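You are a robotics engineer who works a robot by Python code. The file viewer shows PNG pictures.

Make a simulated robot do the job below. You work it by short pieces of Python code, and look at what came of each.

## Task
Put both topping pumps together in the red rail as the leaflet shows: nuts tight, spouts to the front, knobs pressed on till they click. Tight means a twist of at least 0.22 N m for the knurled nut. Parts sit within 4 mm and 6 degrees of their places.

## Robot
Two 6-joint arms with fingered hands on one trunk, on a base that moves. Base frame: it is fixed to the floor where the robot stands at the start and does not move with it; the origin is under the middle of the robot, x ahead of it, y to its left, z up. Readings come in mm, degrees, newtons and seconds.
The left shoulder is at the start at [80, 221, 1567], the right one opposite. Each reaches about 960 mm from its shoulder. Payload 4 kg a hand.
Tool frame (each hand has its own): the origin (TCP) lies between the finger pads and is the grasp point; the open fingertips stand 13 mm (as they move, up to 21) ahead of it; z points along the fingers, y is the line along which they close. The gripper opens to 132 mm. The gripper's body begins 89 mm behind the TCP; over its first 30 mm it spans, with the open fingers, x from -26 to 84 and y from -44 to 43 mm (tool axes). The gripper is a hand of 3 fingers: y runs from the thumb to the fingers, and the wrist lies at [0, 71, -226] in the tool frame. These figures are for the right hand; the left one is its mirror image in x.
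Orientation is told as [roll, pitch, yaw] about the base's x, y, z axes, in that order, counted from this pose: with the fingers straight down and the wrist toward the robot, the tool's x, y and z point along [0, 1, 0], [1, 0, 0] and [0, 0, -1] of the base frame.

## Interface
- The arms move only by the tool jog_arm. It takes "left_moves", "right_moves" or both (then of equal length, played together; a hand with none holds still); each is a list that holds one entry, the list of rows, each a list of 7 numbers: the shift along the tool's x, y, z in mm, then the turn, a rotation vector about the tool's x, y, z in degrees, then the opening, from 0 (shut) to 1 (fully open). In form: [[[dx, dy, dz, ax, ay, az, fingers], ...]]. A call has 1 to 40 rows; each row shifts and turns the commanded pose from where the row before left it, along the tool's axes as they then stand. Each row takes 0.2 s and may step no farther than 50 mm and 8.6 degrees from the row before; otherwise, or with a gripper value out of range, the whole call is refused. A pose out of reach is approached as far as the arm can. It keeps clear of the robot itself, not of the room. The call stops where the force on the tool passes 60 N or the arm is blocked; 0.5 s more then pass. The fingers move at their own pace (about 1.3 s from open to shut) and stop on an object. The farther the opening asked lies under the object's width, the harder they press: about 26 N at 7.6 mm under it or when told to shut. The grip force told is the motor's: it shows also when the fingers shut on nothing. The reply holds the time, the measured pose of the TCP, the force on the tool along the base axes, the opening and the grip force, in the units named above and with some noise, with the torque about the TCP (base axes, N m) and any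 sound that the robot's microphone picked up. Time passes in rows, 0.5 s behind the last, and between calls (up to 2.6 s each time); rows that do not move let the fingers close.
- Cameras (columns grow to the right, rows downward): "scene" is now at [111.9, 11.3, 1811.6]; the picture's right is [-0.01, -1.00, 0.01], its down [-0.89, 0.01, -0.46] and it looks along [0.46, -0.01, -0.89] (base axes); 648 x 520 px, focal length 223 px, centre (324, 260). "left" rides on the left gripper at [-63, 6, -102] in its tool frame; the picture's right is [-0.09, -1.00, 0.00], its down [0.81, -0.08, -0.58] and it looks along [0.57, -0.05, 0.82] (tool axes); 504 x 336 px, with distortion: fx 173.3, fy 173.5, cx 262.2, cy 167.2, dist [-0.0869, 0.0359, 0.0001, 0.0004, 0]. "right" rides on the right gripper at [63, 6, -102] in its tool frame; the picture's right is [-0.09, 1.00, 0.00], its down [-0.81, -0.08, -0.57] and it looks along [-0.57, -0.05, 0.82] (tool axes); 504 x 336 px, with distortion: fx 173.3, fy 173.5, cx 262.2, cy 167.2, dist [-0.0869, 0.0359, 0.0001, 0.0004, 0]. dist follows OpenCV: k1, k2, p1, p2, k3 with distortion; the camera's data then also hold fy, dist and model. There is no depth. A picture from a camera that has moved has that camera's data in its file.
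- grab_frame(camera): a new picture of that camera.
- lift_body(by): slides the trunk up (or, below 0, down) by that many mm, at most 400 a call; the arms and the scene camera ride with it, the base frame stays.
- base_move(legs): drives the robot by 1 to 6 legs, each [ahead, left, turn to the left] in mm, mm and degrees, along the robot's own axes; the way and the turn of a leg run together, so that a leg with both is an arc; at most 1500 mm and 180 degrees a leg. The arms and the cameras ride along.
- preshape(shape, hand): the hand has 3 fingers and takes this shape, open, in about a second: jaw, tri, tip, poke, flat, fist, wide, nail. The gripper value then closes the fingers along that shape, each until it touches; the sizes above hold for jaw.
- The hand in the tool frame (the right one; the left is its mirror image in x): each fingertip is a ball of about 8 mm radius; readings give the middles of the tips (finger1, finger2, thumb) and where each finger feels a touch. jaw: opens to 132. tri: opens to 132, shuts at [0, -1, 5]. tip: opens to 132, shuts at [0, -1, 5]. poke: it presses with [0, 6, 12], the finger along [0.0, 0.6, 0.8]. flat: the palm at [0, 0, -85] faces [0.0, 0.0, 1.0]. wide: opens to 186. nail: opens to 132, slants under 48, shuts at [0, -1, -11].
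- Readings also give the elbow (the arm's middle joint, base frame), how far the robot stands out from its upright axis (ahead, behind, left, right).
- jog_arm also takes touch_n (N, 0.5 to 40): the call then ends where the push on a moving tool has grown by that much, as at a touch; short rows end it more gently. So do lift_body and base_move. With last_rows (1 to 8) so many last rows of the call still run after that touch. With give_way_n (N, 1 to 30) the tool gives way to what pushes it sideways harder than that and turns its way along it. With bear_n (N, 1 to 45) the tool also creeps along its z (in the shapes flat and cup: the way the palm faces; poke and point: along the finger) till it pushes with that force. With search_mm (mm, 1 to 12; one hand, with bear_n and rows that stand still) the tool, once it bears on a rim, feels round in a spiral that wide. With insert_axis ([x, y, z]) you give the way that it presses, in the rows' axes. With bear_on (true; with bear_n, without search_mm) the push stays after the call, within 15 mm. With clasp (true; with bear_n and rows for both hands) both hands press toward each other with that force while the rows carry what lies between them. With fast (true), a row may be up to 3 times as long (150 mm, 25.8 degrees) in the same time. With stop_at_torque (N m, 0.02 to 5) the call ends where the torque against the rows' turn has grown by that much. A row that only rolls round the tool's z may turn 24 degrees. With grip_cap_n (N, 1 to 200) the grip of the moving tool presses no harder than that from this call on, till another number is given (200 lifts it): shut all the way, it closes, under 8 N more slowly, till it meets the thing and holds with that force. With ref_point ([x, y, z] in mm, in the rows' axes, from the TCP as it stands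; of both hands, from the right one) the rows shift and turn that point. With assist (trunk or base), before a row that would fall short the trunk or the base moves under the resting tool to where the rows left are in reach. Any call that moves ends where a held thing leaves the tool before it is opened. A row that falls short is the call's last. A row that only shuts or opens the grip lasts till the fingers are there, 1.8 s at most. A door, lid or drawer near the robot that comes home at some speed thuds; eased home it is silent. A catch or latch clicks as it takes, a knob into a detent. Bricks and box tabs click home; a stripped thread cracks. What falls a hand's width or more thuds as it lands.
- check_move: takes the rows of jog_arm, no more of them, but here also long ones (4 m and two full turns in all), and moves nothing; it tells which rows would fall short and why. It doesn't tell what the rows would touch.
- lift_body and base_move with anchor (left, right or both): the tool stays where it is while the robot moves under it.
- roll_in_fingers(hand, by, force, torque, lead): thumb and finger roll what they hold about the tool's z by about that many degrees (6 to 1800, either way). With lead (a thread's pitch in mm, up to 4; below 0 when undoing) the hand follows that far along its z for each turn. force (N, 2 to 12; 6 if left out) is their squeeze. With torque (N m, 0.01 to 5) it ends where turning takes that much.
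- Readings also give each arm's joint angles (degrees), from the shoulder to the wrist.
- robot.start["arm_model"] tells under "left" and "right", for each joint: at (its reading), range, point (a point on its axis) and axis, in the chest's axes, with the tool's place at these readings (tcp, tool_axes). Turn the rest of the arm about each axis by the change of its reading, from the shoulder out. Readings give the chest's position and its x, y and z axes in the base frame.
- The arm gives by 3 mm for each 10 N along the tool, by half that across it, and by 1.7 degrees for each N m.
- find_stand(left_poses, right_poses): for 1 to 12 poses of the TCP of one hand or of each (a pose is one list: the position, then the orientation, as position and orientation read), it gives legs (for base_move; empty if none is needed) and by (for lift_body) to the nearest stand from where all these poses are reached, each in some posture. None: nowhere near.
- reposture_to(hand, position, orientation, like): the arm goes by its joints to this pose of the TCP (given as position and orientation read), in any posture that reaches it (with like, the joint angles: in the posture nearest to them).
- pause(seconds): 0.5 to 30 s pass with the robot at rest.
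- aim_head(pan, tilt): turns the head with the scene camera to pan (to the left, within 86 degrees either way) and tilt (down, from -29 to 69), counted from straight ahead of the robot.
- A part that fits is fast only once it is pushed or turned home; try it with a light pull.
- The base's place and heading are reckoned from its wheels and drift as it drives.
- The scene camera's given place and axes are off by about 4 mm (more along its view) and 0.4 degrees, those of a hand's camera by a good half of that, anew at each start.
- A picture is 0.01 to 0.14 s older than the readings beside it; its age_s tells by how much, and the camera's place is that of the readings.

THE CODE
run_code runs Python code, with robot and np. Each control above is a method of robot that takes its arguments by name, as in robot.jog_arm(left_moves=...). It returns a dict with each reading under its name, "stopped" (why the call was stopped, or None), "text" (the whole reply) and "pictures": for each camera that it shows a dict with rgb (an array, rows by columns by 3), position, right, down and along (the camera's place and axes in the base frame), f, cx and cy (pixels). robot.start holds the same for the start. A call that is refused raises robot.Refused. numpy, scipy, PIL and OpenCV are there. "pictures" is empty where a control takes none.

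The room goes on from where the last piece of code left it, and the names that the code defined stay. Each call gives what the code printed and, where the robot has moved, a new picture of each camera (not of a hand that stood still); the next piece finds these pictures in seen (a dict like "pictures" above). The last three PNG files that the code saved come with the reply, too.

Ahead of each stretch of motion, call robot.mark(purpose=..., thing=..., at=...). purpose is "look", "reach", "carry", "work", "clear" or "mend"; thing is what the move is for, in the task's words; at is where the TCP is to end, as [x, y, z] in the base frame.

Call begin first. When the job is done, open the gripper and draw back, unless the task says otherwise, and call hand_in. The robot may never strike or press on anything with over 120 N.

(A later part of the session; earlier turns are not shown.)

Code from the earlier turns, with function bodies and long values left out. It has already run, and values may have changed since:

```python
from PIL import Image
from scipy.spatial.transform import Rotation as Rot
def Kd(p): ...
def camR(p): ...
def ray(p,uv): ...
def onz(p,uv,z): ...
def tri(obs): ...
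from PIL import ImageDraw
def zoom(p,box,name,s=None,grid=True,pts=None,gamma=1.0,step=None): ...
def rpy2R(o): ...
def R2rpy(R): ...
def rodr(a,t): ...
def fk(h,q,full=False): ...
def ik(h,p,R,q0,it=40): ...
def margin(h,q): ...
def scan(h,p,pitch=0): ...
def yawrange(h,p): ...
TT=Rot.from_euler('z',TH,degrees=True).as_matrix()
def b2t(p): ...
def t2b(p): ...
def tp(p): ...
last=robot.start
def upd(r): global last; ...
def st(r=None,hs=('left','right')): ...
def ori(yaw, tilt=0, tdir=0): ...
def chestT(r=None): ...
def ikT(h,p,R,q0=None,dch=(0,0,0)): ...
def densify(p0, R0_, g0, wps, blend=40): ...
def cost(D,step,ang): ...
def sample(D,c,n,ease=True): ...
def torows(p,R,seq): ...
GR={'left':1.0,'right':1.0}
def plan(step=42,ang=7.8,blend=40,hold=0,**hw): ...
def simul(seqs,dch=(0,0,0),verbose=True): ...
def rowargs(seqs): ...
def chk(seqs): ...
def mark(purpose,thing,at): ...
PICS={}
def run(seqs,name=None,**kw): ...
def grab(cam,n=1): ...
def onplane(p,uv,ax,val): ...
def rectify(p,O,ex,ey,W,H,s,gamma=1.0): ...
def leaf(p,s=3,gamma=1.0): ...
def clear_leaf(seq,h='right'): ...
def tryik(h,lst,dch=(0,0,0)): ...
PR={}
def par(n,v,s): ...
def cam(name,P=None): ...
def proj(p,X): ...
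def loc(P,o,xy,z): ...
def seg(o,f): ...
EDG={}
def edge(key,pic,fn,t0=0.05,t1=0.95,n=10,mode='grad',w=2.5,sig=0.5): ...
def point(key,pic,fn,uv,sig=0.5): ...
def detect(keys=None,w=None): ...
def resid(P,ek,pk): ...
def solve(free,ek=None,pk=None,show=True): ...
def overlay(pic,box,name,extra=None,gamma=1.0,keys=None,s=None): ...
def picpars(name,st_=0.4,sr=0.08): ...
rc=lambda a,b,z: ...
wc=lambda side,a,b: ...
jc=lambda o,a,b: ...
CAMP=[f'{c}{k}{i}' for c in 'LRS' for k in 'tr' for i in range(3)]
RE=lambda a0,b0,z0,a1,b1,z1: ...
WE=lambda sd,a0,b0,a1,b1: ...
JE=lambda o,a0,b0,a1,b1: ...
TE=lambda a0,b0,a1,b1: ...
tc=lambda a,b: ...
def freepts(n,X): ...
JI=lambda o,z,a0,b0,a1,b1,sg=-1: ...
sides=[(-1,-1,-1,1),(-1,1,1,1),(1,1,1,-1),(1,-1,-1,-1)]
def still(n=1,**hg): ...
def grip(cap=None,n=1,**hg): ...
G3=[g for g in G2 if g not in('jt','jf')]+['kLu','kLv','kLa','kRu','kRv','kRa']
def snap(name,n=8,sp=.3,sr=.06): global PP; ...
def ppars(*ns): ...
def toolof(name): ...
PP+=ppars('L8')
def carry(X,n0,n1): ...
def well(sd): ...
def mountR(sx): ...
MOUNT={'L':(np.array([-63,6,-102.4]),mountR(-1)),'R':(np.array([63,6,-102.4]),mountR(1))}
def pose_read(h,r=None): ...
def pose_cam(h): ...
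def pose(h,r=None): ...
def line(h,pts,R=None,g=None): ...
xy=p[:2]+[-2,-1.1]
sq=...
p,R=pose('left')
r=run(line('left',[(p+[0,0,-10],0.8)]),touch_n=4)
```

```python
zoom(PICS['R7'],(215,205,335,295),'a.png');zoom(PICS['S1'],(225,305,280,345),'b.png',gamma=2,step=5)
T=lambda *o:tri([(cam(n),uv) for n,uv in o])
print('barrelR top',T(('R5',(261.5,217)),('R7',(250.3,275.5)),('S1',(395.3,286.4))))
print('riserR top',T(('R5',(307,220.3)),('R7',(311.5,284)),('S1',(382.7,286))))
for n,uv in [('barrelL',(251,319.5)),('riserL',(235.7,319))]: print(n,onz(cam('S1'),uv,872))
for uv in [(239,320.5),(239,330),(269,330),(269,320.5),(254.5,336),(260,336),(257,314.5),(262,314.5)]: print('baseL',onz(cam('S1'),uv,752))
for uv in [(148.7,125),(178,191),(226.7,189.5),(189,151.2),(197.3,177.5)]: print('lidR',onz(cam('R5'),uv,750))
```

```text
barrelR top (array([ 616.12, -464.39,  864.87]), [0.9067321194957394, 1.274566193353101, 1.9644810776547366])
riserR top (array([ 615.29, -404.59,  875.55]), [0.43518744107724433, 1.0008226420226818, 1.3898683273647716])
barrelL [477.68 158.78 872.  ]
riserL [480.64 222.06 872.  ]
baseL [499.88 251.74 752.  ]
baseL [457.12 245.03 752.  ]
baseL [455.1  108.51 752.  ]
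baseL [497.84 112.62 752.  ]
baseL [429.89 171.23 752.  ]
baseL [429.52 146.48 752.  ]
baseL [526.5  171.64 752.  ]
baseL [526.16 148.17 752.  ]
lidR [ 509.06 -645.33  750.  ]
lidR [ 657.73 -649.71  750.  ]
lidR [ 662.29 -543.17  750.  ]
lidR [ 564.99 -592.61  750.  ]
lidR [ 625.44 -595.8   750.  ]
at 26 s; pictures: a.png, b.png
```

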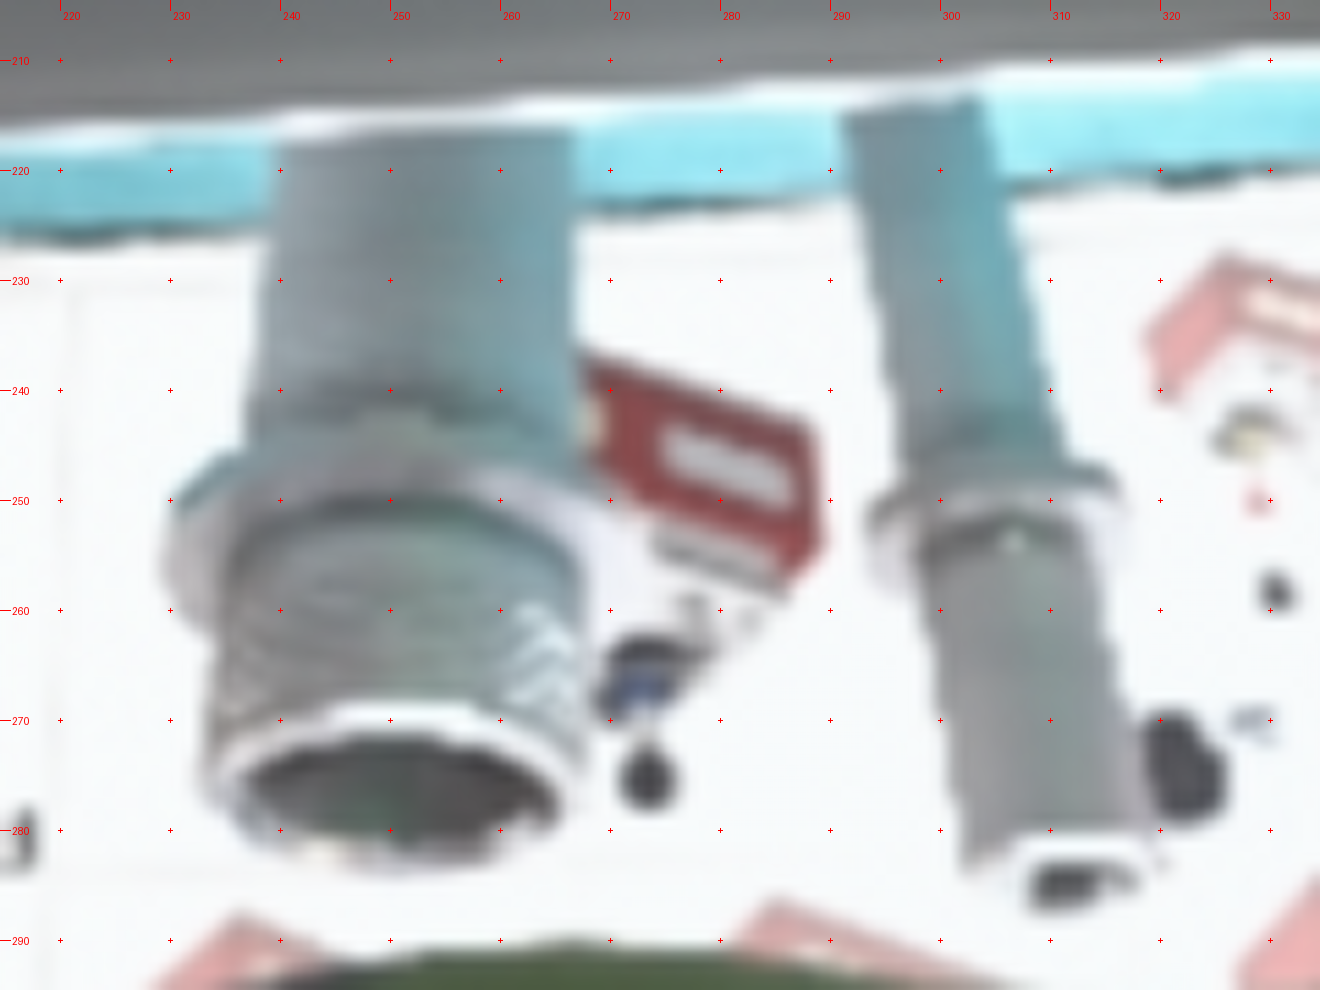

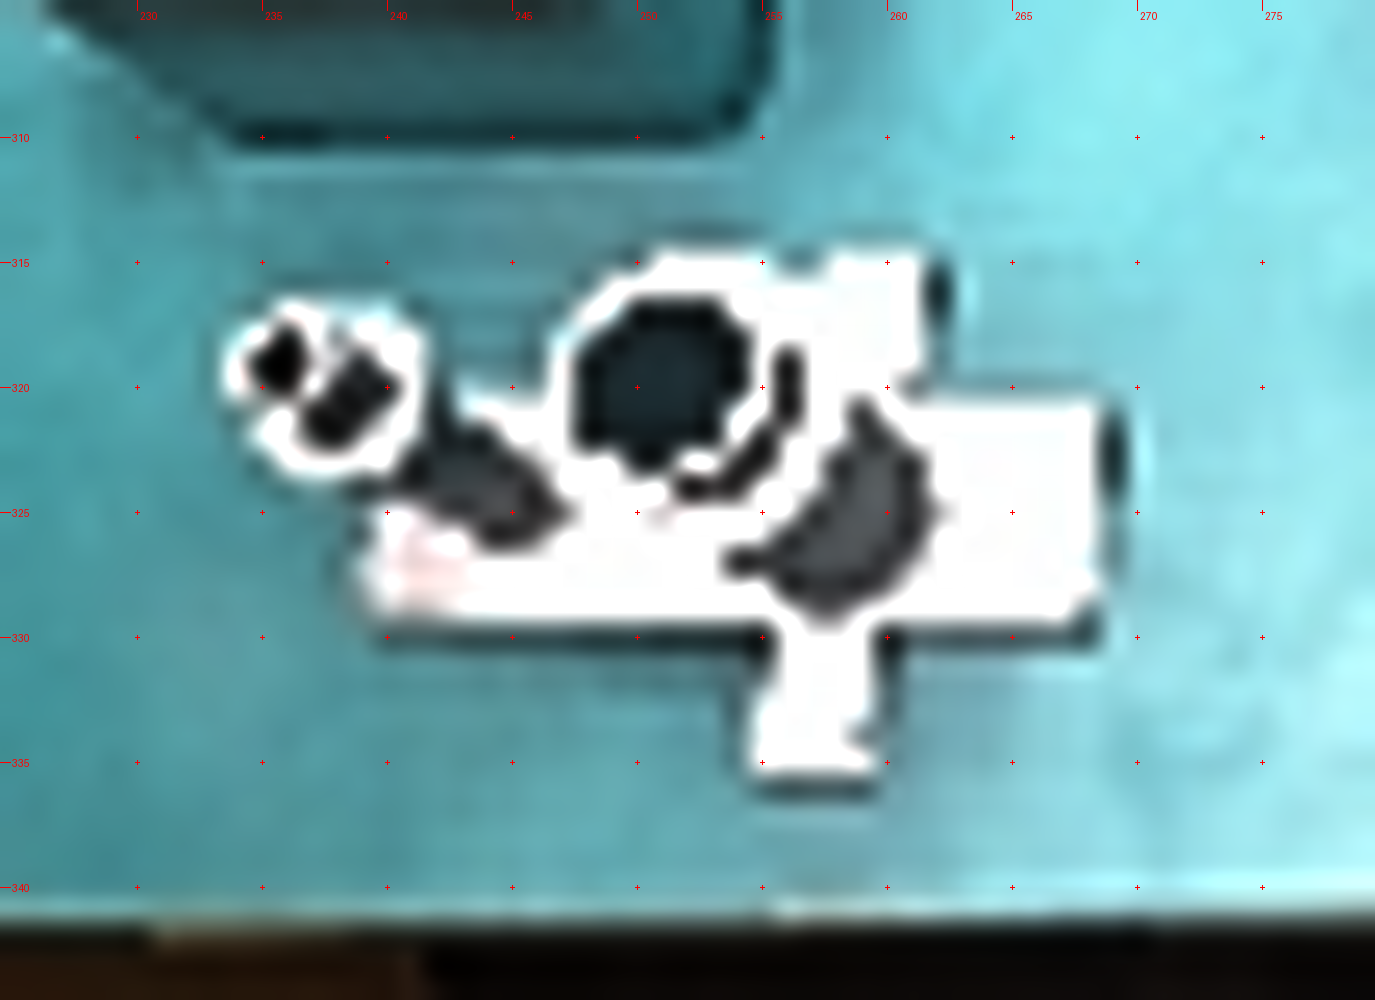

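```python
Rz=lambda a:Rot.from_euler('z',a,degrees=True).as_matrix()
def pathmargin(h,lst,q0=None,dch=(0,0,0)):
    q=np.array(last[h+'_joint angles'] if q0 is None else q0,float);m=99
    for p,R in lst:
        q,e=ikT(h,p,R,q,dch);m=min(m,margin(h,q) if e<1 else -50)
    return m,q
res=[]
for yaw in (-170,-160,-150,-140):
  for tilt,td in [(0,0)]+[(t,d) for t in (10,18) for d in range(-180,180,45)]:
    Rp=ori(yaw,tilt,td)
    lst=[([560,60,900],ori(-120)),([479,160,920],Rp),([479,160,857],Rp),([520,130,960],Rz(30)@Rp),([600,40,1005],Rz(65)@Rp),([661,-30,1000],Rz(90)@Rp),([661,-30,875],Rz(90)@Rp)]
    res.append((round(pathmargin('left',lst)[0],1),yaw,tilt,td))
print(sorted(res)[::-1][:15]);print([x for x in res if x[2]==0])
```

```text
[(np.float64(-0.4), -150, 18, -135), (np.float64(-2.4), -160, 18, -180), (np.float64(-4.2), -140, 18, -135), (np.float64(-4.5), -140, 18, -90), (np.float64(-4.6), -160, 10, -180), (np.float64(-4.8), -170, 18, 135), (np.float64(-5.9), -150, 10, -135), (np.float64(-6.2), -150, 10, -90), (np.float64(-7.0), -150, 18, -180), (np.float64(-7.0), -160, 0, 0), (np.float64(-7.0), -170, 10, 90), (np.float64(-8.4), -170, 18, 90), (np.float64(-8.5), -160, 10, 135), (np.float64(-9.1), -150, 10, -180), (np.float64(-9.5), -160, 18, 135)]
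[(np.float64(-29.2), -170, 0, 0), (np.float64(-7.0), -160, 0, 0), (np.float64(-11.4), -150, 0, 0), (np.float64(-15.1), -140, 0, 0)]
at 26 s; pictures: none, as the robot has not moved
```

```python
import time
def slerp(A,B,t): return A@Rot.from_rotvec(Rot.from_matrix(A.T@B).as_rotvec()*t).as_matrix()
t0=time.time();res=[]
for yaw in (-170,-155,-140,-120,0,20,40,55):
  for tilt,td in [(0,0)]+[(t,d) for t in (15,25,35) for d in range(-180,180,45)]:
    Rp=ori(yaw,tilt,td)
    lst=[([560,60,900],ori((yaw-90)/2,tilt/2,td)),([479,160,905],Rp),([479,160,857],Rp),([500,150,910],Rz(30)@Rp),([560,90,1000],Rz(65)@Rp),([661,-30,1000],Rz(90)@Rp),([661,-30,875],Rz(90)@Rp)]
    res.append((round(float(pathmargin('left',lst)[0]),1),yaw,tilt,td))
print(sorted(res)[::-1][:25],time.time()-t0);print([x for x in res if x[2]==0])
```

```text
[(11.2, 0, 35, 0), (8.5, 20, 35, 0), (6.9, -140, 35, -135), (6.6, 40, 35, 0), (6.2, -120, 35, -90), (6.0, 0, 25, 0), (4.5, 0, 35, -45), (3.9, 20, 25, 0), (3.0, -120, 35, -135), (1.8, 40, 25, 0), (1.4, 0, 25, -45), (1.4, -140, 25, -135), (0.8, 55, 25, 0), (0.0, 0, 15, 0), (-0.1, -155, 35, -180), (-0.3, 20, 15, 0), (-0.5, 20, 35, 45), (-1.6, 40, 35, 45), (-1.9, 55, 35, 45), (-1.9, 20, 25, 45), (-2.4, 40, 15, 0), (-2.7, 0, 15, -45), (-2.8, 20, 35, -45), (-2.9, -155, 25, -180), (-3.3, -120, 25, -90)] 3.4013960361480713
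[(-29.2, -170, 0, 0), (-9.3, -155, 0, 0), (-15.1, -140, 0, 0), (-20.2, -120, 0, 0), (-11.6, 0, 0, 0), (-11.6, 20, 0, 0), (-9.7, 40, 0, 0), (-9.2, 55, 0, 0)]
at 26 s; pictures: none, as the robot has not moved
```

```python
res=[]
for yaw in (90,100,110,120,130):
  for tilt in (-20,-10,0,10,20):
    Rp=ori(yaw,tilt,yaw-90)
    lst=[([640,-176,950],ori(180)),([520,20,950],ori((yaw+180)/2)),([479,160,905],Rp),([479,160,857],Rp),([490,150,900],Rz(15)@Rp),([530,110,980],Rz(50)@Rp),([661,-30,990],Rz(90)@Rp),([661,-30,875],Rz(90)@Rp)]
    res.append((round(float(pathmargin('right',lst)[0]),1),yaw,tilt))
print(sorted(res)[::-1][:12])
res=[]
for yaw in (-170,-160,-150,-140,10,25,40,55):
  for tilt in (-30,-20,-10,0,10,20,30):
    Rp=ori(yaw,tilt,yaw+90)
    lst=[([560,60,890],ori((yaw-90)/2)),([479,160,890],Rp),([479,160,857],Rp),([490,150,870],Rz(40)@Rp),([540,120,975],Rz(85)@Rp),([661,-30,988],Rz(90)@Rp),([661,-30,875],Rz(90)@Rp)]
    res.append((round(float(pathmargin('left',lst)[0]),1),yaw,tilt))
print(sorted(res)[::-1][:12])
```

```text
[(-50.0, 120, 10), (-50.0, 120, -20), (-50.0, 110, 20), (-50.0, 110, 10), (-50.0, 100, 20), (-50.0, 100, -20), (-50.0, 90, 20), (-50.0, 90, -20), (-50.6, 90, -10), (-50.8, 110, -20), (-54.0, 100, -10), (-56.9, 110, -10)]
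[(-5.6, -170, -10), (-6.3, 40, -20), (-6.3, -160, 0), (-6.4, 40, -10), (-6.5, -170, -20), (-6.8, 40, -30), (-7.3, 40, 0), (-7.5, 55, 10), (-7.5, 55, 0), (-7.5, 55, -10), (-7.5, 55, -20), (-8.4, -150, 10)]
at 26 s; pictures: none, as the robot has not moved
```

```python
for dz in (-60,-100,-150):
  res=[]
  for yaw in (100,110,115,120,130):
    for tilt in (-20,-10,0,10,20):
      Rp=ori(yaw,tilt,yaw-90)
      lst=[([640,-176,950],ori(180)),([520,20,920],ori((yaw+180)/2)),([479,160,890],Rp),([479,160,857],Rp),([490,150,890],Rz(20)@Rp),([530,110,975],Rz(70)@Rp),([661,-30,988],Rz(90)@Rp),([661,-30,875],Rz(90)@Rp)]
      res.append((round(float(pathmargin('right',lst,dch=(0,0,dz))[0]),1),yaw,tilt))
  print('R',dz,sorted(res)[::-1][:6])
for dch in [(0,0,20),(-60,0,0),(-100,0,0),(-150,0,0),(-100,0,20)]:
  res=[]
  for yaw in (-170,-165,-160,-155,-150):
    for tilt in (-20,-10,0,10):
      Rp=ori(yaw,tilt,yaw+90)
      lst=[([560,60,890],ori((yaw-90)/2)),([479,160,890],Rp),([479,160,857],Rp),([490,150,900],Rz(20)@Rp),([540,120,975],Rz(55)@Rp),([661,-30,986],Rz(90)@Rp),([661,-30,875],Rz(90)@Rp)]
      res.append((round(float(pathmargin('left',lst,dch=dch)[0]),1),yaw,tilt))
  print('L',dch,sorted(res)[::-1][:6])
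```

```text
R -60 [(-9.2, 120, 20), (-17.0, 130, 10), (-23.5, 130, 20), (-50.0, 130, 0), (-50.0, 130, -10), (-50.0, 130, -20)]
R -100 [(7.9, 110, 20), (7.6, 110, 10), (6.3, 115, 10), (5.8, 100, 20), (1.0, 115, 20), (-0.9, 120, 10)]
R -150 [(2.5, 115, 20), (0.4, 120, 0), (0.4, 115, 10), (0.3, 110, 20), (0.1, 115, 0), (-0.0, 120, 10)]
L (0, 0, 20) [(-3.1, -165, -10), (-4.4, -155, 0), (-4.4, -170, -10), (-5.0, -160, -10), (-6.1, -160, 0), (-6.4, -150, 0)]
L (-60, 0, 0) [(-0.0, -160, 0), (-1.7, -150, 10), (-2.1, -155, 0), (-4.0, -150, 0), (-7.3, -155, 10), (-9.2, -165, 0)]
L (-100, 0, 0) [(-1.9, -155, 10), (-12.0, -160, 10), (-21.4, -165, 10), (-29.9, -170, 10), (-50.0, -150, 10), (-50.0, -150, 0)]
L (-150, 0, 0) [(-50.0, -150, 10), (-50.0, -150, 0), (-50.0, -150, -10), (-50.0, -150, -20), (-50.0, -155, 10), (-50.0, -155, 0)]
L (-100, 0, 20) [(-32.1, -170, 10), (-50.0, -150, 10), (-50.0, -150, 0), (-50.0, -150, -10), (-50.0, -150, -20), (-50.0, -155, 10)]
at 26 s; pictures: none, as the robot has not moved
```

```python
tiles=[]
for n in ('S0','S1','L2','L5','R1','R2'):
    a=rectify(cam(n),[1060,-100,745],[0,-1,0],[-1,0,0],720,380,1.0)
    im=Image.fromarray(a);ImageDraw.Draw(im).text((5,5),n,fill=(255,255,0));tiles.append(np.array(im))
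Image.fromarray(np.vstack([np.hstack(tiles[i:i+2]) for i in (0,2,4)])).save('a.png')
zoom(PICS['R2'],(400,0,504,170),'b.png')
```

```text
at 26 s; pictures: a.png, b.png
```

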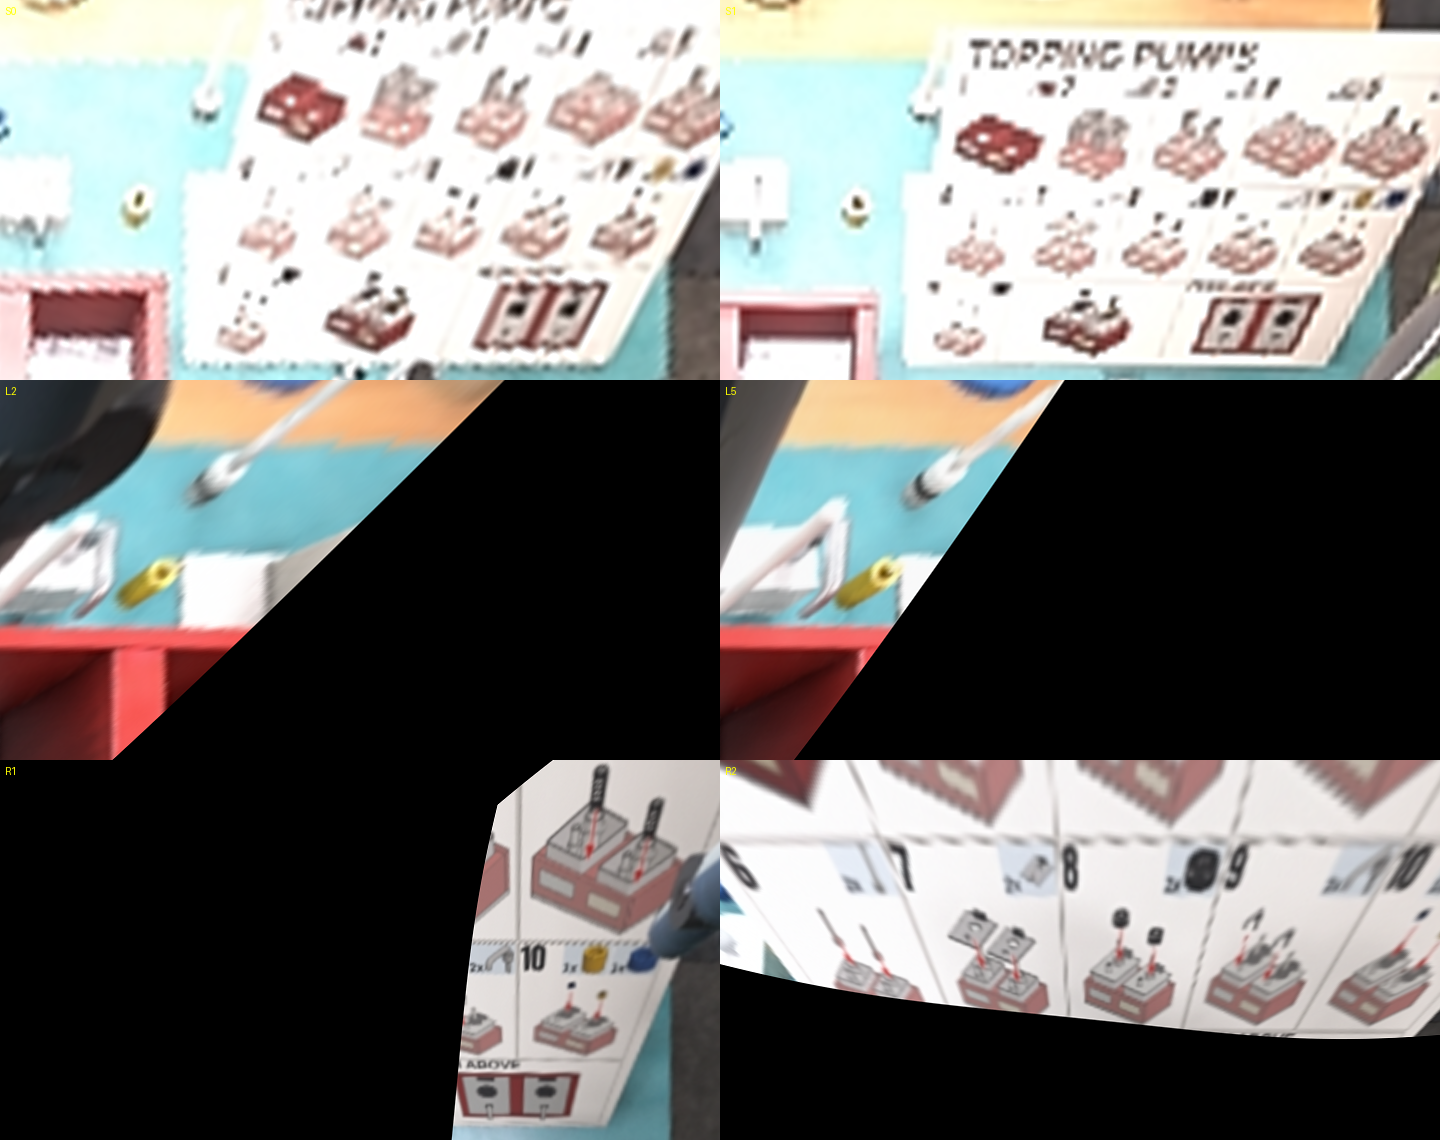

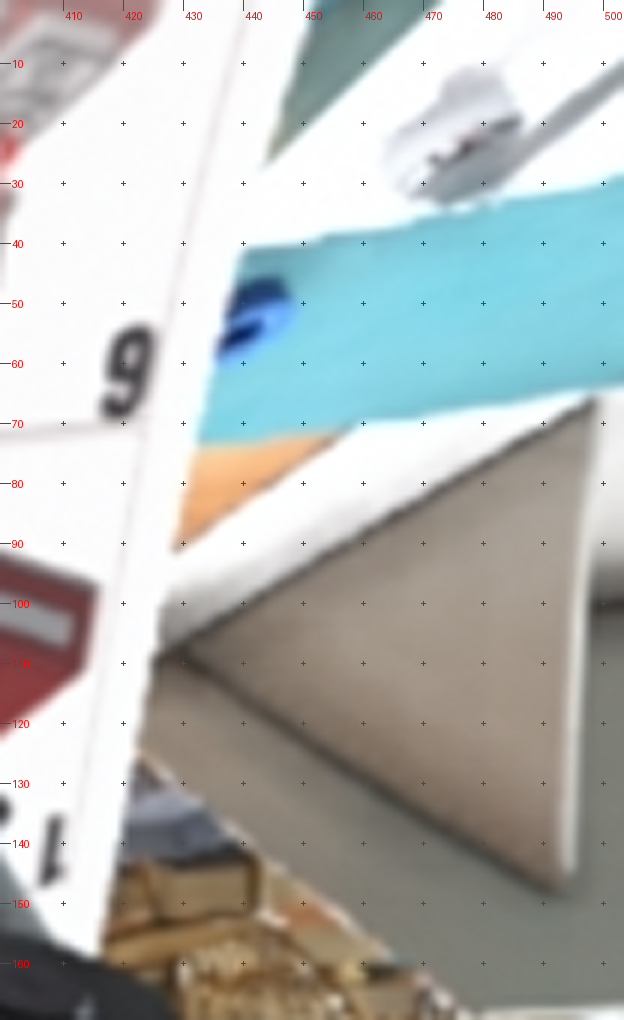

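```python
for dch in [(0,100,0),(0,150,0),(0,200,0),(-40,100,0),(-40,150,0),(0,150,-50)]:
  res=[]
  for yaw in (-195,-190,-185,-180,-175,-170,-165):
    for tilt in (-10,0,10):
      Rp=ori(yaw,tilt,yaw+90)
      lst=[([560,60,920],ori((yaw-90)/2)),([479,160,900],Rp),([479,160,857],Rp),([490,150,900],Rz(20)@Rp),([540,120,975],Rz(55)@Rp),([661,-30,990],Rz(90)@Rp),([661,-30,875],Rz(90)@Rp)]
      res.append((round(float(pathmargin('left',lst,dch=dch)[0]),1),yaw,tilt))
  print('L',dch,sorted(res)[::-1][:5])
for dch in [(0,0,0),(0,150,0)]:
  res=[]
  for yaw in (70,80,90,100):
      Rp=ori(yaw)
      lst=[([616,-464,920],Rp),([616,-464,857],Rp),([616,-440,900],Rz(20)@Rp),([640,-300,985],Rz(55)@Rp),([661,-176,990],Rz(90)@Rp),([661,-176,875],Rz(90)@Rp)]
      res.append((round(float(pathmargin('right',lst,dch=dch)[0]),1),yaw))
  print('R',dch,res)
```

```text
L (0, 100, 0) [(1.5, -190, -10), (0.2, -180, 0), (-0.4, -185, -10), (-2.0, -175, 0), (-2.3, -170, 10)]
L (0, 150, 0) [(3.1, -190, 0), (2.3, -180, 10), (2.1, -185, 0), (0.5, -175, 10), (-0.2, -180, 0)]
L (0, 200, 0) [(7.1, -195, 0), (5.3, -185, 10), (4.4, -190, 10), (3.0, -180, 10), (0.8, -175, 10)]
L (-40, 100, 0) [(2.0, -175, 0), (0.2, -165, 10), (-0.2, -170, 0), (-0.6, -170, 10), (-1.7, -180, 0)]
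L (-40, 150, 0) [(4.5, -175, 10), (2.3, -170, 10), (-0.3, -180, 10), (-11.6, -185, 10), (-12.0, -195, 0)]
L (0, 150, -50) [(-2.0, -190, 0), (-2.9, -195, -10), (-3.3, -180, 10), (-4.5, -185, 0), (-5.2, -190, -10)]
R (0, 0, 0) [(16.0, 70), (21.9, 80), (22.9, 90), (10.6, 100)]
R (0, 150, 0) [(24.5, 70), (12.2, 80), (-0.8, 90), (-16.2, 100)]
at 26 s; pictures: none, as the robot has not moved
```

```python
def pathseq(h,wps,step=40,ang=7.8,blend=40,start=None,g0=None,n=None):
    p,R=start or pose(h)
    D=densify(p,R,GR[h] if g0 is None else g0,wps,blend);c=cost(D,step,ang)
    m=int(np.ceil(c[-1]))
    if m>=3: m=int(np.ceil(c[-1]+1.25))
    return sample(D,c,max(m,n or 1,1))
def pad(**seqs):
    n=max(len(s) for s in seqs.values());return {h:s+[s[-1]]*(n-len(s)) for h,s in seqs.items()}
pl,Rl=pose('left');pr,Rr=pose('right')
sl=[(pl,Rl,0.96)]+pathseq('left',[(pl+[0,0,60],Rl,0.96),([560,10,945],None,None),([479,-5,935],ori(-180),0.55)],g0=0.96,blend=30)
sr=[(pr,Rr,0)]*3+pathseq('right',[(pr+[0,0,50],Rr,0),([500,-385,935],None,0),([560,-250,962],None,0),([644.9,-176.6,960],ori(179.7),0),([644.9,-176.6,942],ori(179.7),0)],step=38,blend=35)
sq=pad(left=sl,right=sr+[sr[-1]]);simul(sq)
print(min(np.linalg.norm(a[0]-b[0]) for a,b in zip(sq['left'],sq['right'])));chk(sq);
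```

```text
left rows 19 min margin 13.4 at 2 [-24, 8, 0, 79, -37, -102, -71] max err 0.0 end [-25, -29, 0, 116, -21, -51, -147]
right rows 19 min margin 26.3 at 16 [-29, 0, 0, 95, -22, -61, -146] max err 0.0 end [-29, 1, 0, 92, -22, -59, -145]
238.78519635856824
every row is in reach
left fingertips at the last pose, as now bent (base frame): [[398.0, 126.0, 931.0], [405.0, 103.0, 931.0], [513.0, 148.0, 932.0]]
right fingertips at the last pose, as now bent (base frame): [[592.0, -18.0, 942.0], [586.0, 5.0, 942.0], [746.0, 39.0, 942.0]]
at 26 s; pictures: scene
```

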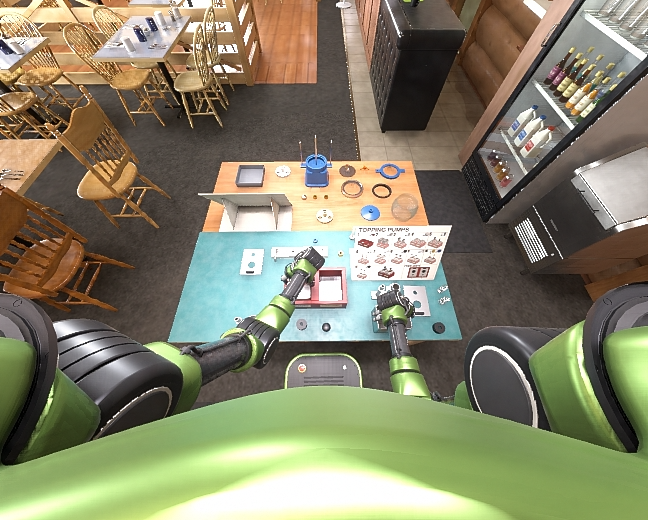

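```python
mark('carry','right jar',[644.9,-176.6,853])
r=run(sq);print(last['right_fingertips'])
```

```text
left p [615.9 -15.7 932.3] rpy [  -0.3   -0.1 -105.9] F [-1.1  0.2 -0.4] T [-0.02  0.02  0.01] w 110.3 gf 13.8 q [-26, 1, 0, 90, -40, -97, -83]
right p [ 491.9 -430.1  891.7] rpy [-0.1  0.1 93. ] F [ 0.7 -0.8  0.6] T [ 0.01 -0.01  0.01] w 105.0 gf 18.3 q [0, -20, 0, 103, -41, -82, -87]
t 28.4 stopped stopped in row 7 (right hand): the held thing left the tool; the commanded pose is now the measured one chest [ 175.1 -137.9 1567.3]
  > left joints allow a turn about the tool's z of: [80.0, -30.0]
  > right joints allow a turn about the tool's z of: [60.0, -60.0]
  > stopped in row 7 (right hand): the held thing left the tool; the commanded pose is now the measured one
[[13.0, 50.1, 9.6], [-12.6, 50.1, 9.0], [0.1, -43.3, 7.9]]
at 28 s; pictures: scene, right, left
```

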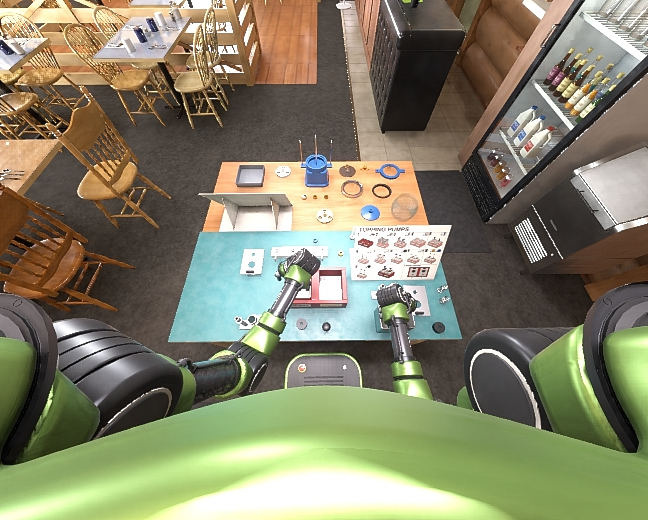

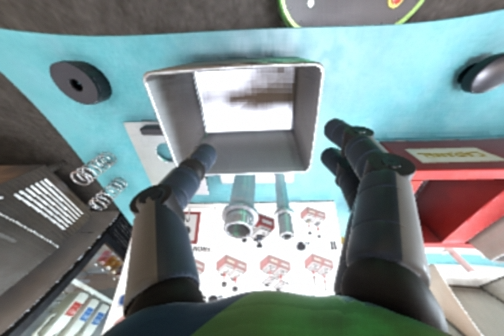

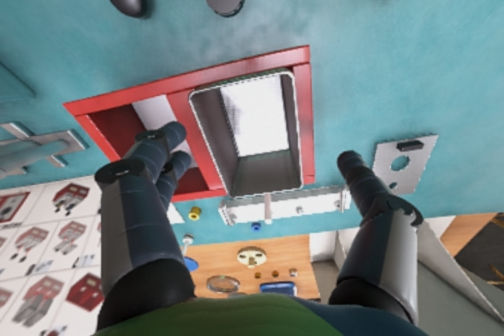

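```python
snap('R10');snap('L10')
for k in 'uva': par('mR'+k,PR['kR'+k],20)
for k in range(4): edge(f'R10_j{k}','R10',JE('mR',*sides[k]),*((.15,.85) if k!=3 else (.4,.9)),mode='ridge',w=5)
ek=[k for k in EDG if k[:3]=='R10']
for it in range(2): detect(ek);solve(['mRu','mRv','mRa'],ek,[],show=it==1)
overlay('R10',(100,30,400,260),'a.png')
for dv in (170,200):
  print(dv);tryik('right',[([490,-441,900],ori(45)),([490,-441,890],ori(0)),([490,-441,848],ori(0)),([495,-420,900],ori(10)),([560,-260,962],ori(65)),([643,-176,958],ori(90)),([643,-176,862],ori(90))],dch=(0,dv,0))
```

```text
mRu=491.14±0.18  mRv=-442.81±0.39  mRa=92.83±0.29
rms px {'R10_j1': 2.76, 'R10_j2': 1.21, 'R10_j3': 2.07}
170
   right [ 490 -441  900] [ 0.  0. 45.] e 0.0 m 20.2 [33, -3, 0, 89, -39, -95, -78]
   right [ 490 -441  890] [0. 0. 0.] e 0.0 m -0.1 [37, 5, 0, 79, -26, -115, -42]
   right [ 490 -441  848] [0. 0. 0.] e 0.0 m 7.0 [37, 7, 0, 70, -24, -108, -38]
   right [ 495 -420  900] [ 0.  0. 10.] e 0.0 m 0.6 [33, 2, 0, 84, -29, -114, -48]
   right [ 560 -260  962] [ 0.  0. 65.] e 0.0 m 4.0 [0, -5, 0, 102, -39, -111, -75]
   right [ 643 -176  958] [ 0.  0. 90.] e 0.0 m 13.1 [-13, 5, 0, 90, -40, -102, -83]
   right [ 643 -176  862] [ 0.  0. 90.] e 0.0 m 26.2 [-12, 8, 0, 71, -39, -89, -73]
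200
   right [ 490 -441  900] [ 0.  0. 45.] e 0.0 m 22.7 [37, 0, 0, 87, -40, -92, -81]
   right [ 490 -441  890] [0. 0. 0.] e 0.0 m 2.0 [41, 8, 0, 76, -27, -113, -44]
   right [ 490 -441  848] [0. 0. 0.] e 0.0 m 9.1 [41, 10, 0, 65, -26, -106, -41]
   right [ 495 -420  900] [ 0.  0. 10.] e 0.0 m 2.8 [37, 5, 0, 81, -30, -112, -51]
   right [ 560 -260  962] [ 0.  0. 65.] e 0.0 m 7.0 [5, -5, 0, 102, -40, -108, -79]
   right [ 643 -176  958] [ 0.  0. 90.] e 0.0 m 15.6 [-8, 4, 0, 91, -41, -99, -87]
   right [ 643 -176  862] [ 0.  0. 90.] e 0.0 m 28.5 [-8, 7, 0, 72, -40, -86, -76]
at 31 s; pictures: a.png
```

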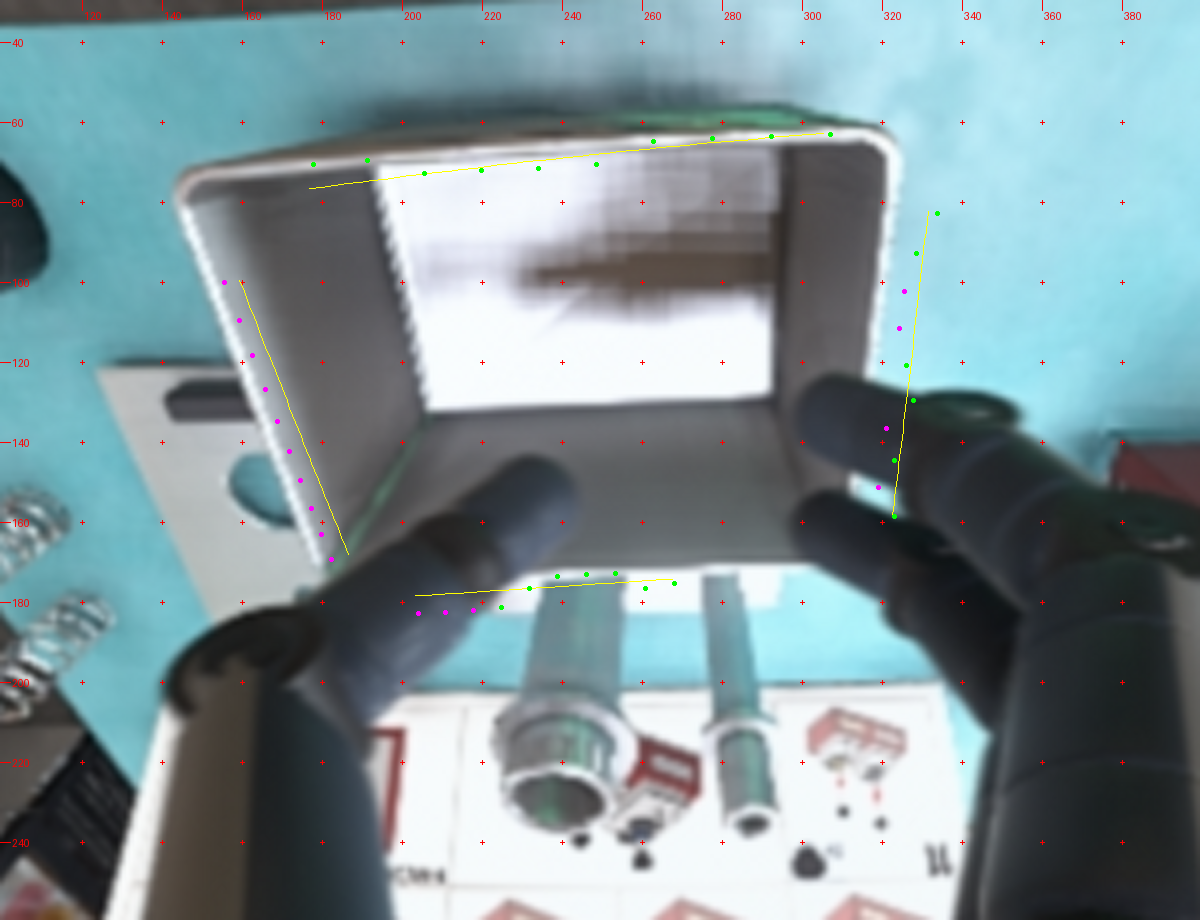

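```python
mark('mend','right jar',[490,-450,848])
upd(robot.preshape(shape='jaw',hand='right'));GR['right']=1.0
r=upd(robot.base_move(legs=[[0,190,0]],anchor='right'));st();print(r['robot x, y, heading'])
```

```text
left p [615.8 172.9 931.5] rpy [  -0.3   -0.1 -105.8] F [-0.1  0.3 -0.6] T [0.04 0.02 0.01] w 109.8 gf 0.0 q [-26, 1, 0, 90, -40, -97, -83]
right p [ 492.7 -431.1  891.8] rpy [-0.3  0.3 92.9] F [ 0.2 -0.1  0.4] T [ 0.02 -0.01  0.01] w 131.5 gf 0.0 q [39, -11, 0, 95, -34, -59, -120]
t 36.5 stopped None chest [ 174.2   50.8 1568.5]
[129.3, 93.4, 16.8]
at 36 s; pictures: scene, right, left
```

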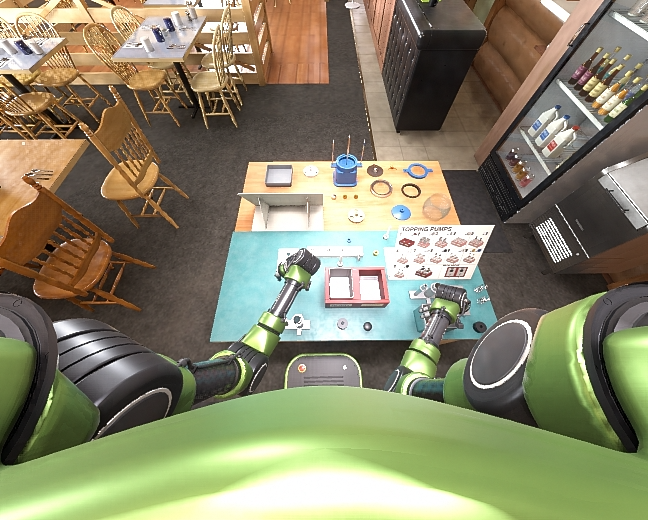

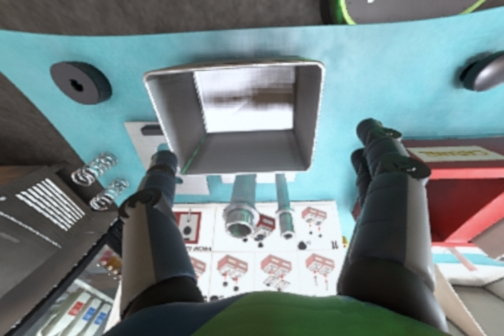

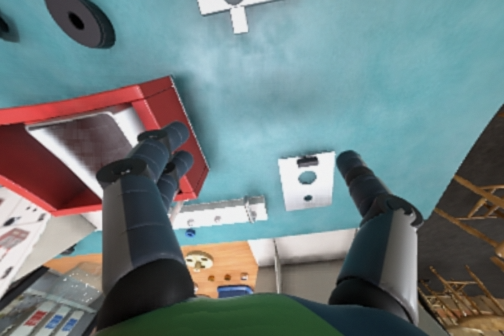

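```python
STAND=1;SC={1:np.array([640,-100,0.])}
def newstand(k):
    global STAND
    prev=[PR.get(f's{STAND}{c}',0) for c in 'uva'] if k>1 else [0,0,0]
    STAND=k
    for c,v,s in zip('uva',prev,(4,4,.4)): par(f's{k}{c}',v,s)
newstand(1)
def scorr(k,P=None):
    P=P or PR
    if not k: return np.eye(3),np.zeros(3)
    R=Rz(P[f's{k}a']);c=np.array([640,-100,0.]);return R,c-R@c+np.array([P[f's{k}u'],P[f's{k}v'],0])
def cam(name,P=None):
    P=P or PR;p=PICS[name];c=name[0];R=camR(p)
    U,_,Vt=np.linalg.svd(R);R=U@Vt
    Rs,ts=scorr(p.get('stand',0),P);R=R@Rs.T;pos=Rs@p['position']+ts
    dt=np.array([P[f'{c}t{i}'] for i in range(3)]);dr=np.radians([P[f'{c}r{i}']+P.get(f'{name}_r{i}',0) for i in range(3)])
    R2_=Rot.from_rotvec(dr).as_matrix().T@R
    q=dict(p);q['position']=pos+R.T@dt+np.array([P.get(f'{name}_t{i}',0) for i in range(3)]);q['right'],q['down'],q['along']=R2_
    return q
def snap(name,n=6,sp=.3,sr=.06):
    PICS[name]=grab({'L':'left','R':'right','S':'scene'}[name[0]],n);PICS[name]['stand']=STAND;picpars(name,sp,sr);return PICS[name]
def pose(h,r=None):
    p,R=pose_read(h,r) if r is not None else pose_cam(h);Rs,ts=scorr(STAND);return Rs@p+ts,Rs@R
def toolof(name):
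    p=PICS[name];U,_,Vt=np.linalg.svd(camR(p).T);M=MOUNT[name[0]];R=U@Vt@M[1].T;Rs,ts=scorr(p.get('stand',0))
    return Rs@(p['position']-R@M[0])+ts,Rs@R
def chestT(r=None):
    r=r or last;Rs,ts=scorr(STAND)
    return Rs@b2t(r['chest position'])+ts,Rs@TT.T@np.array(r['chest axes']).T
def mark(purpose,thing,at):
    Rs,ts=scorr(STAND);robot.mark(purpose=purpose,thing=thing,at=[float(x) for x in t2b(Rs.T@(np.array(at,float)-ts)).round(1)])
def st(r=None,hs=('left','right')):
    r=r or last
    for h in hs:
        p,R=pose(h)
        print(h,'p',p.round(1),'rpy',R2rpy(R).round(1),'F',b2t(r.get(h+'_mean force',r[h+'_force'])).round(1),'T',b2t(r[h+'_torque']).round(2),'w',r[h+'_grip_width'],'gf',r[h+'_gripper_force'],'q',np.round(r[h+'_joint angles']).astype(int).tolist(),'touch',r.get(h+'_touch'))
    print('t',r['t'],'stopped',r['stopped'],'chest z',r['chest position'][2])
    known=('t:','left_','right_','trunk travel','robot x','stands out','chest ','head pan','left joints','right joints','stopped')
    for l in r['text'].split('\n'):
        if not l.startswith(known): print('  >',l)
snap('R11');snap('L11');snap('S11')
for k in ek: EDG.pop(k)
PR.update(mRv=-449,mRu=490.5,mRa=90)
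for k in range(4): edge(f'R11_j{k}','R11',JE('mR',*sides[k]),*((.15,.85) if k!=1 else (.6,.9)),mode='ridge',w=4)
edge('R10_j0','R10',JE('mR',*sides[0]),.15,.85,mode='ridge',w=4);edge('R10_j1','R10',JE('mR',*sides[1]),.6,.9,mode='ridge',w=4);edge('R10_j2','R10',JE('mR',*sides[2]),.1,.35,n=5,mode='ridge',w=4)
# rail in L10 (old stand) and L11, R11, S11 (new stand)
edge('L10_ft','L10',RE(-1,1,'rz',-1,-1,'rz'),.03,.95,mode='red');edge('L10_lt','L10',RE(-1,1,'rz',1,1,'rz'),.05,.9,mode='red');edge('L10_rt','L10',RE(-1,-1,'rz',1,-1,'rz'),.05,.35,n=5,mode='red');edge('L10_wf','L10',WE(-1,-1,1,-1,-1),.1,.9,n=6)
edge('L11_ft','L11',RE(-1,1,'rz',-1,-1,'rz'),.03,.8);edge('L11_lb','L11',RE(-1,1,'rb',1,1,'rb'),.05,.35,n=5,mode='red');edge('L11_fb','L11',RE(-1,1,'rb',-1,-1,'rb'),.03,.6,mode='red');edge('L11_lt','L11',RE(-1,1,'rz',1,1,'rz'),.03,.15,n=4)
edge('R11_ft','R11',RE(-1,-1,'rz',-1,1,'rz'),.12,.3,n=6);edge('R11_wf','R11',WE(-1,-1,-1,-1,1),.25,.7,n=5);edge('R11_w2','R11',WE(-1,1,-1,1,1),.55,.9,n=4)
for k,a in dict(bt=(1,1,'rz',1,-1,'rz'),rt=(-1,-1,'rz',1,-1,'rz'),fb=(-1,1,'rb',-1,-1,'rb')).items(): edge('S11_'+k,'S11',RE(*a),*((.55,.95) if k=='bt' else (.05,.95)),mode='red',w=1.5)
edge('L11_tl','L11',TE(0,1,1,1),.2,.6,w=3);edge('R11_tf','R11',TE(0,-1,0,1),.03,.3,w=3);edge('R10_tf','R10',TE(0,-1,0,1),.03,.3,w=3)
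new=[k for k in EDG if k[:3] in ('R10','R11','L10','L11','S11')]
PP+=ppars('R10','R11','L10','L11')
for it in range(2): detect(new);solve(['s1u','s1v','s1a','mRu','mRv','mRa'],new,[],show=it==1)
G3+=['s1u','s1v','s1a','mRu','mRv','mRa']
detect(new);solve(G3+CAMP+PP)
overlay('R11',(100,20,504,260),'a.png');overlay('L11',(0,0,504,260),'b.png');overlay('L10',(40,20,460,260),'c.png')
```

```text
s1u=0.21±0.12  s1v=1.10±0.16  s1a=-0.17±0.02  mRu=489.76±0.16  mRv=-450.91±0.14  mRa=90.82±0.19
rms px {'R11_j0': 1.39, 'R11_j1': 1.21, 'R11_j2': 0.68, 'R11_j3': 1.18, 'R10_j0': 0.53, 'R10_j1': 1.13, 'R10_j2': 0.67, 'L10_ft': 1.59, 'L10_lt': 0.71, 'L10_wf': 0.61, 'R11_w2': 0.82, 'L11_tl': 0.6, 'R11_tf': 0.6}
z0=739.88±1.93  ru=642.63±0.86  rv=-101.49±0.90  ra=-0.26±0.08  rD=88.55±0.17  rW=145.06±0.25  rz=833.80±1.22  wa=73.60±0.16  wb=53.12±0.28  ws=72.99±0.36  jLu=622.96±1.02  jLv=242.27±1.05  jLa=0.04±0.13  jRu=489.59±0.69  jRv=-437.96±0.97  jRa=90.19±0.17  jA=70.96±0.23  jB=50.83±0.17  jz=848.75±1.21  rb=753.89±1.29  tu=407.39±0.89  tv=-100.22±1.04  ta=-0.23±0.09  tW=670.22±1.54  tD=600.67±3.26  lidRhu=565.86±0.99  lidRhv=-592.26±0.80  lidRhz=748.37±2.17  lidRsu=626.47±1.14  lidRsv=-594.90±0.82  lidRsz=748.84±2.24  lidLsu=852.75±4.79  lidLsv=235.94±1.40  lidLsz=746.01±4.75  kLu=623.09±1.01  kLv=242.79±1.07  kLa=0.11±0.14  kRu=490.86±0.77  kRv=-438.16±1.03  kRa=90.24±0.16  s1u=0.07±0.35  s1v=1.06±0.41  s1a=-0.08±0.06  mRu=489.72±0.70  mRv=-450.24±1.03  mRa=90.85±0.21  Lt0=1.26±1.05  Lt1=2.22±0.95  Lt2=-1.11±1.14  Lr0=0.39±0.08  Lr1=-0.36±0.08  Lr2=0.01±0.09  Rt0=1.11±1.09  Rt1=2.34±0.90  Rt2=-1.58±1.01  Rr0=0.16±0.10  Rr1=0.00±0.10  Rr2=-0.12±0.09  St0=-3.99±2.75  St1=1.98±3.07  St2=6.31±1.74  Sr0=0.12±0.17  Sr1=0.31±0.14  Sr2=0.08±0.09
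rms px {'L2_bt': 0.62, 'R5_br': 0.53, 'L7_j3': 0.5, 'R6_j2': 0.93, 'L7_lt': 0.63, 'L8_wf': 0.5, 'R11_j0': 1.33, 'R11_j1': 1.24, 'R11_j2': 0.74, 'R11_j3': 1.33, 'R10_j1': 1.14, 'R11_w2': 0.84, 't1': 0.92, 't2': 0.79, 't3': 0.53}
at 36 s; pictures: a.png, b.png, c.png
```

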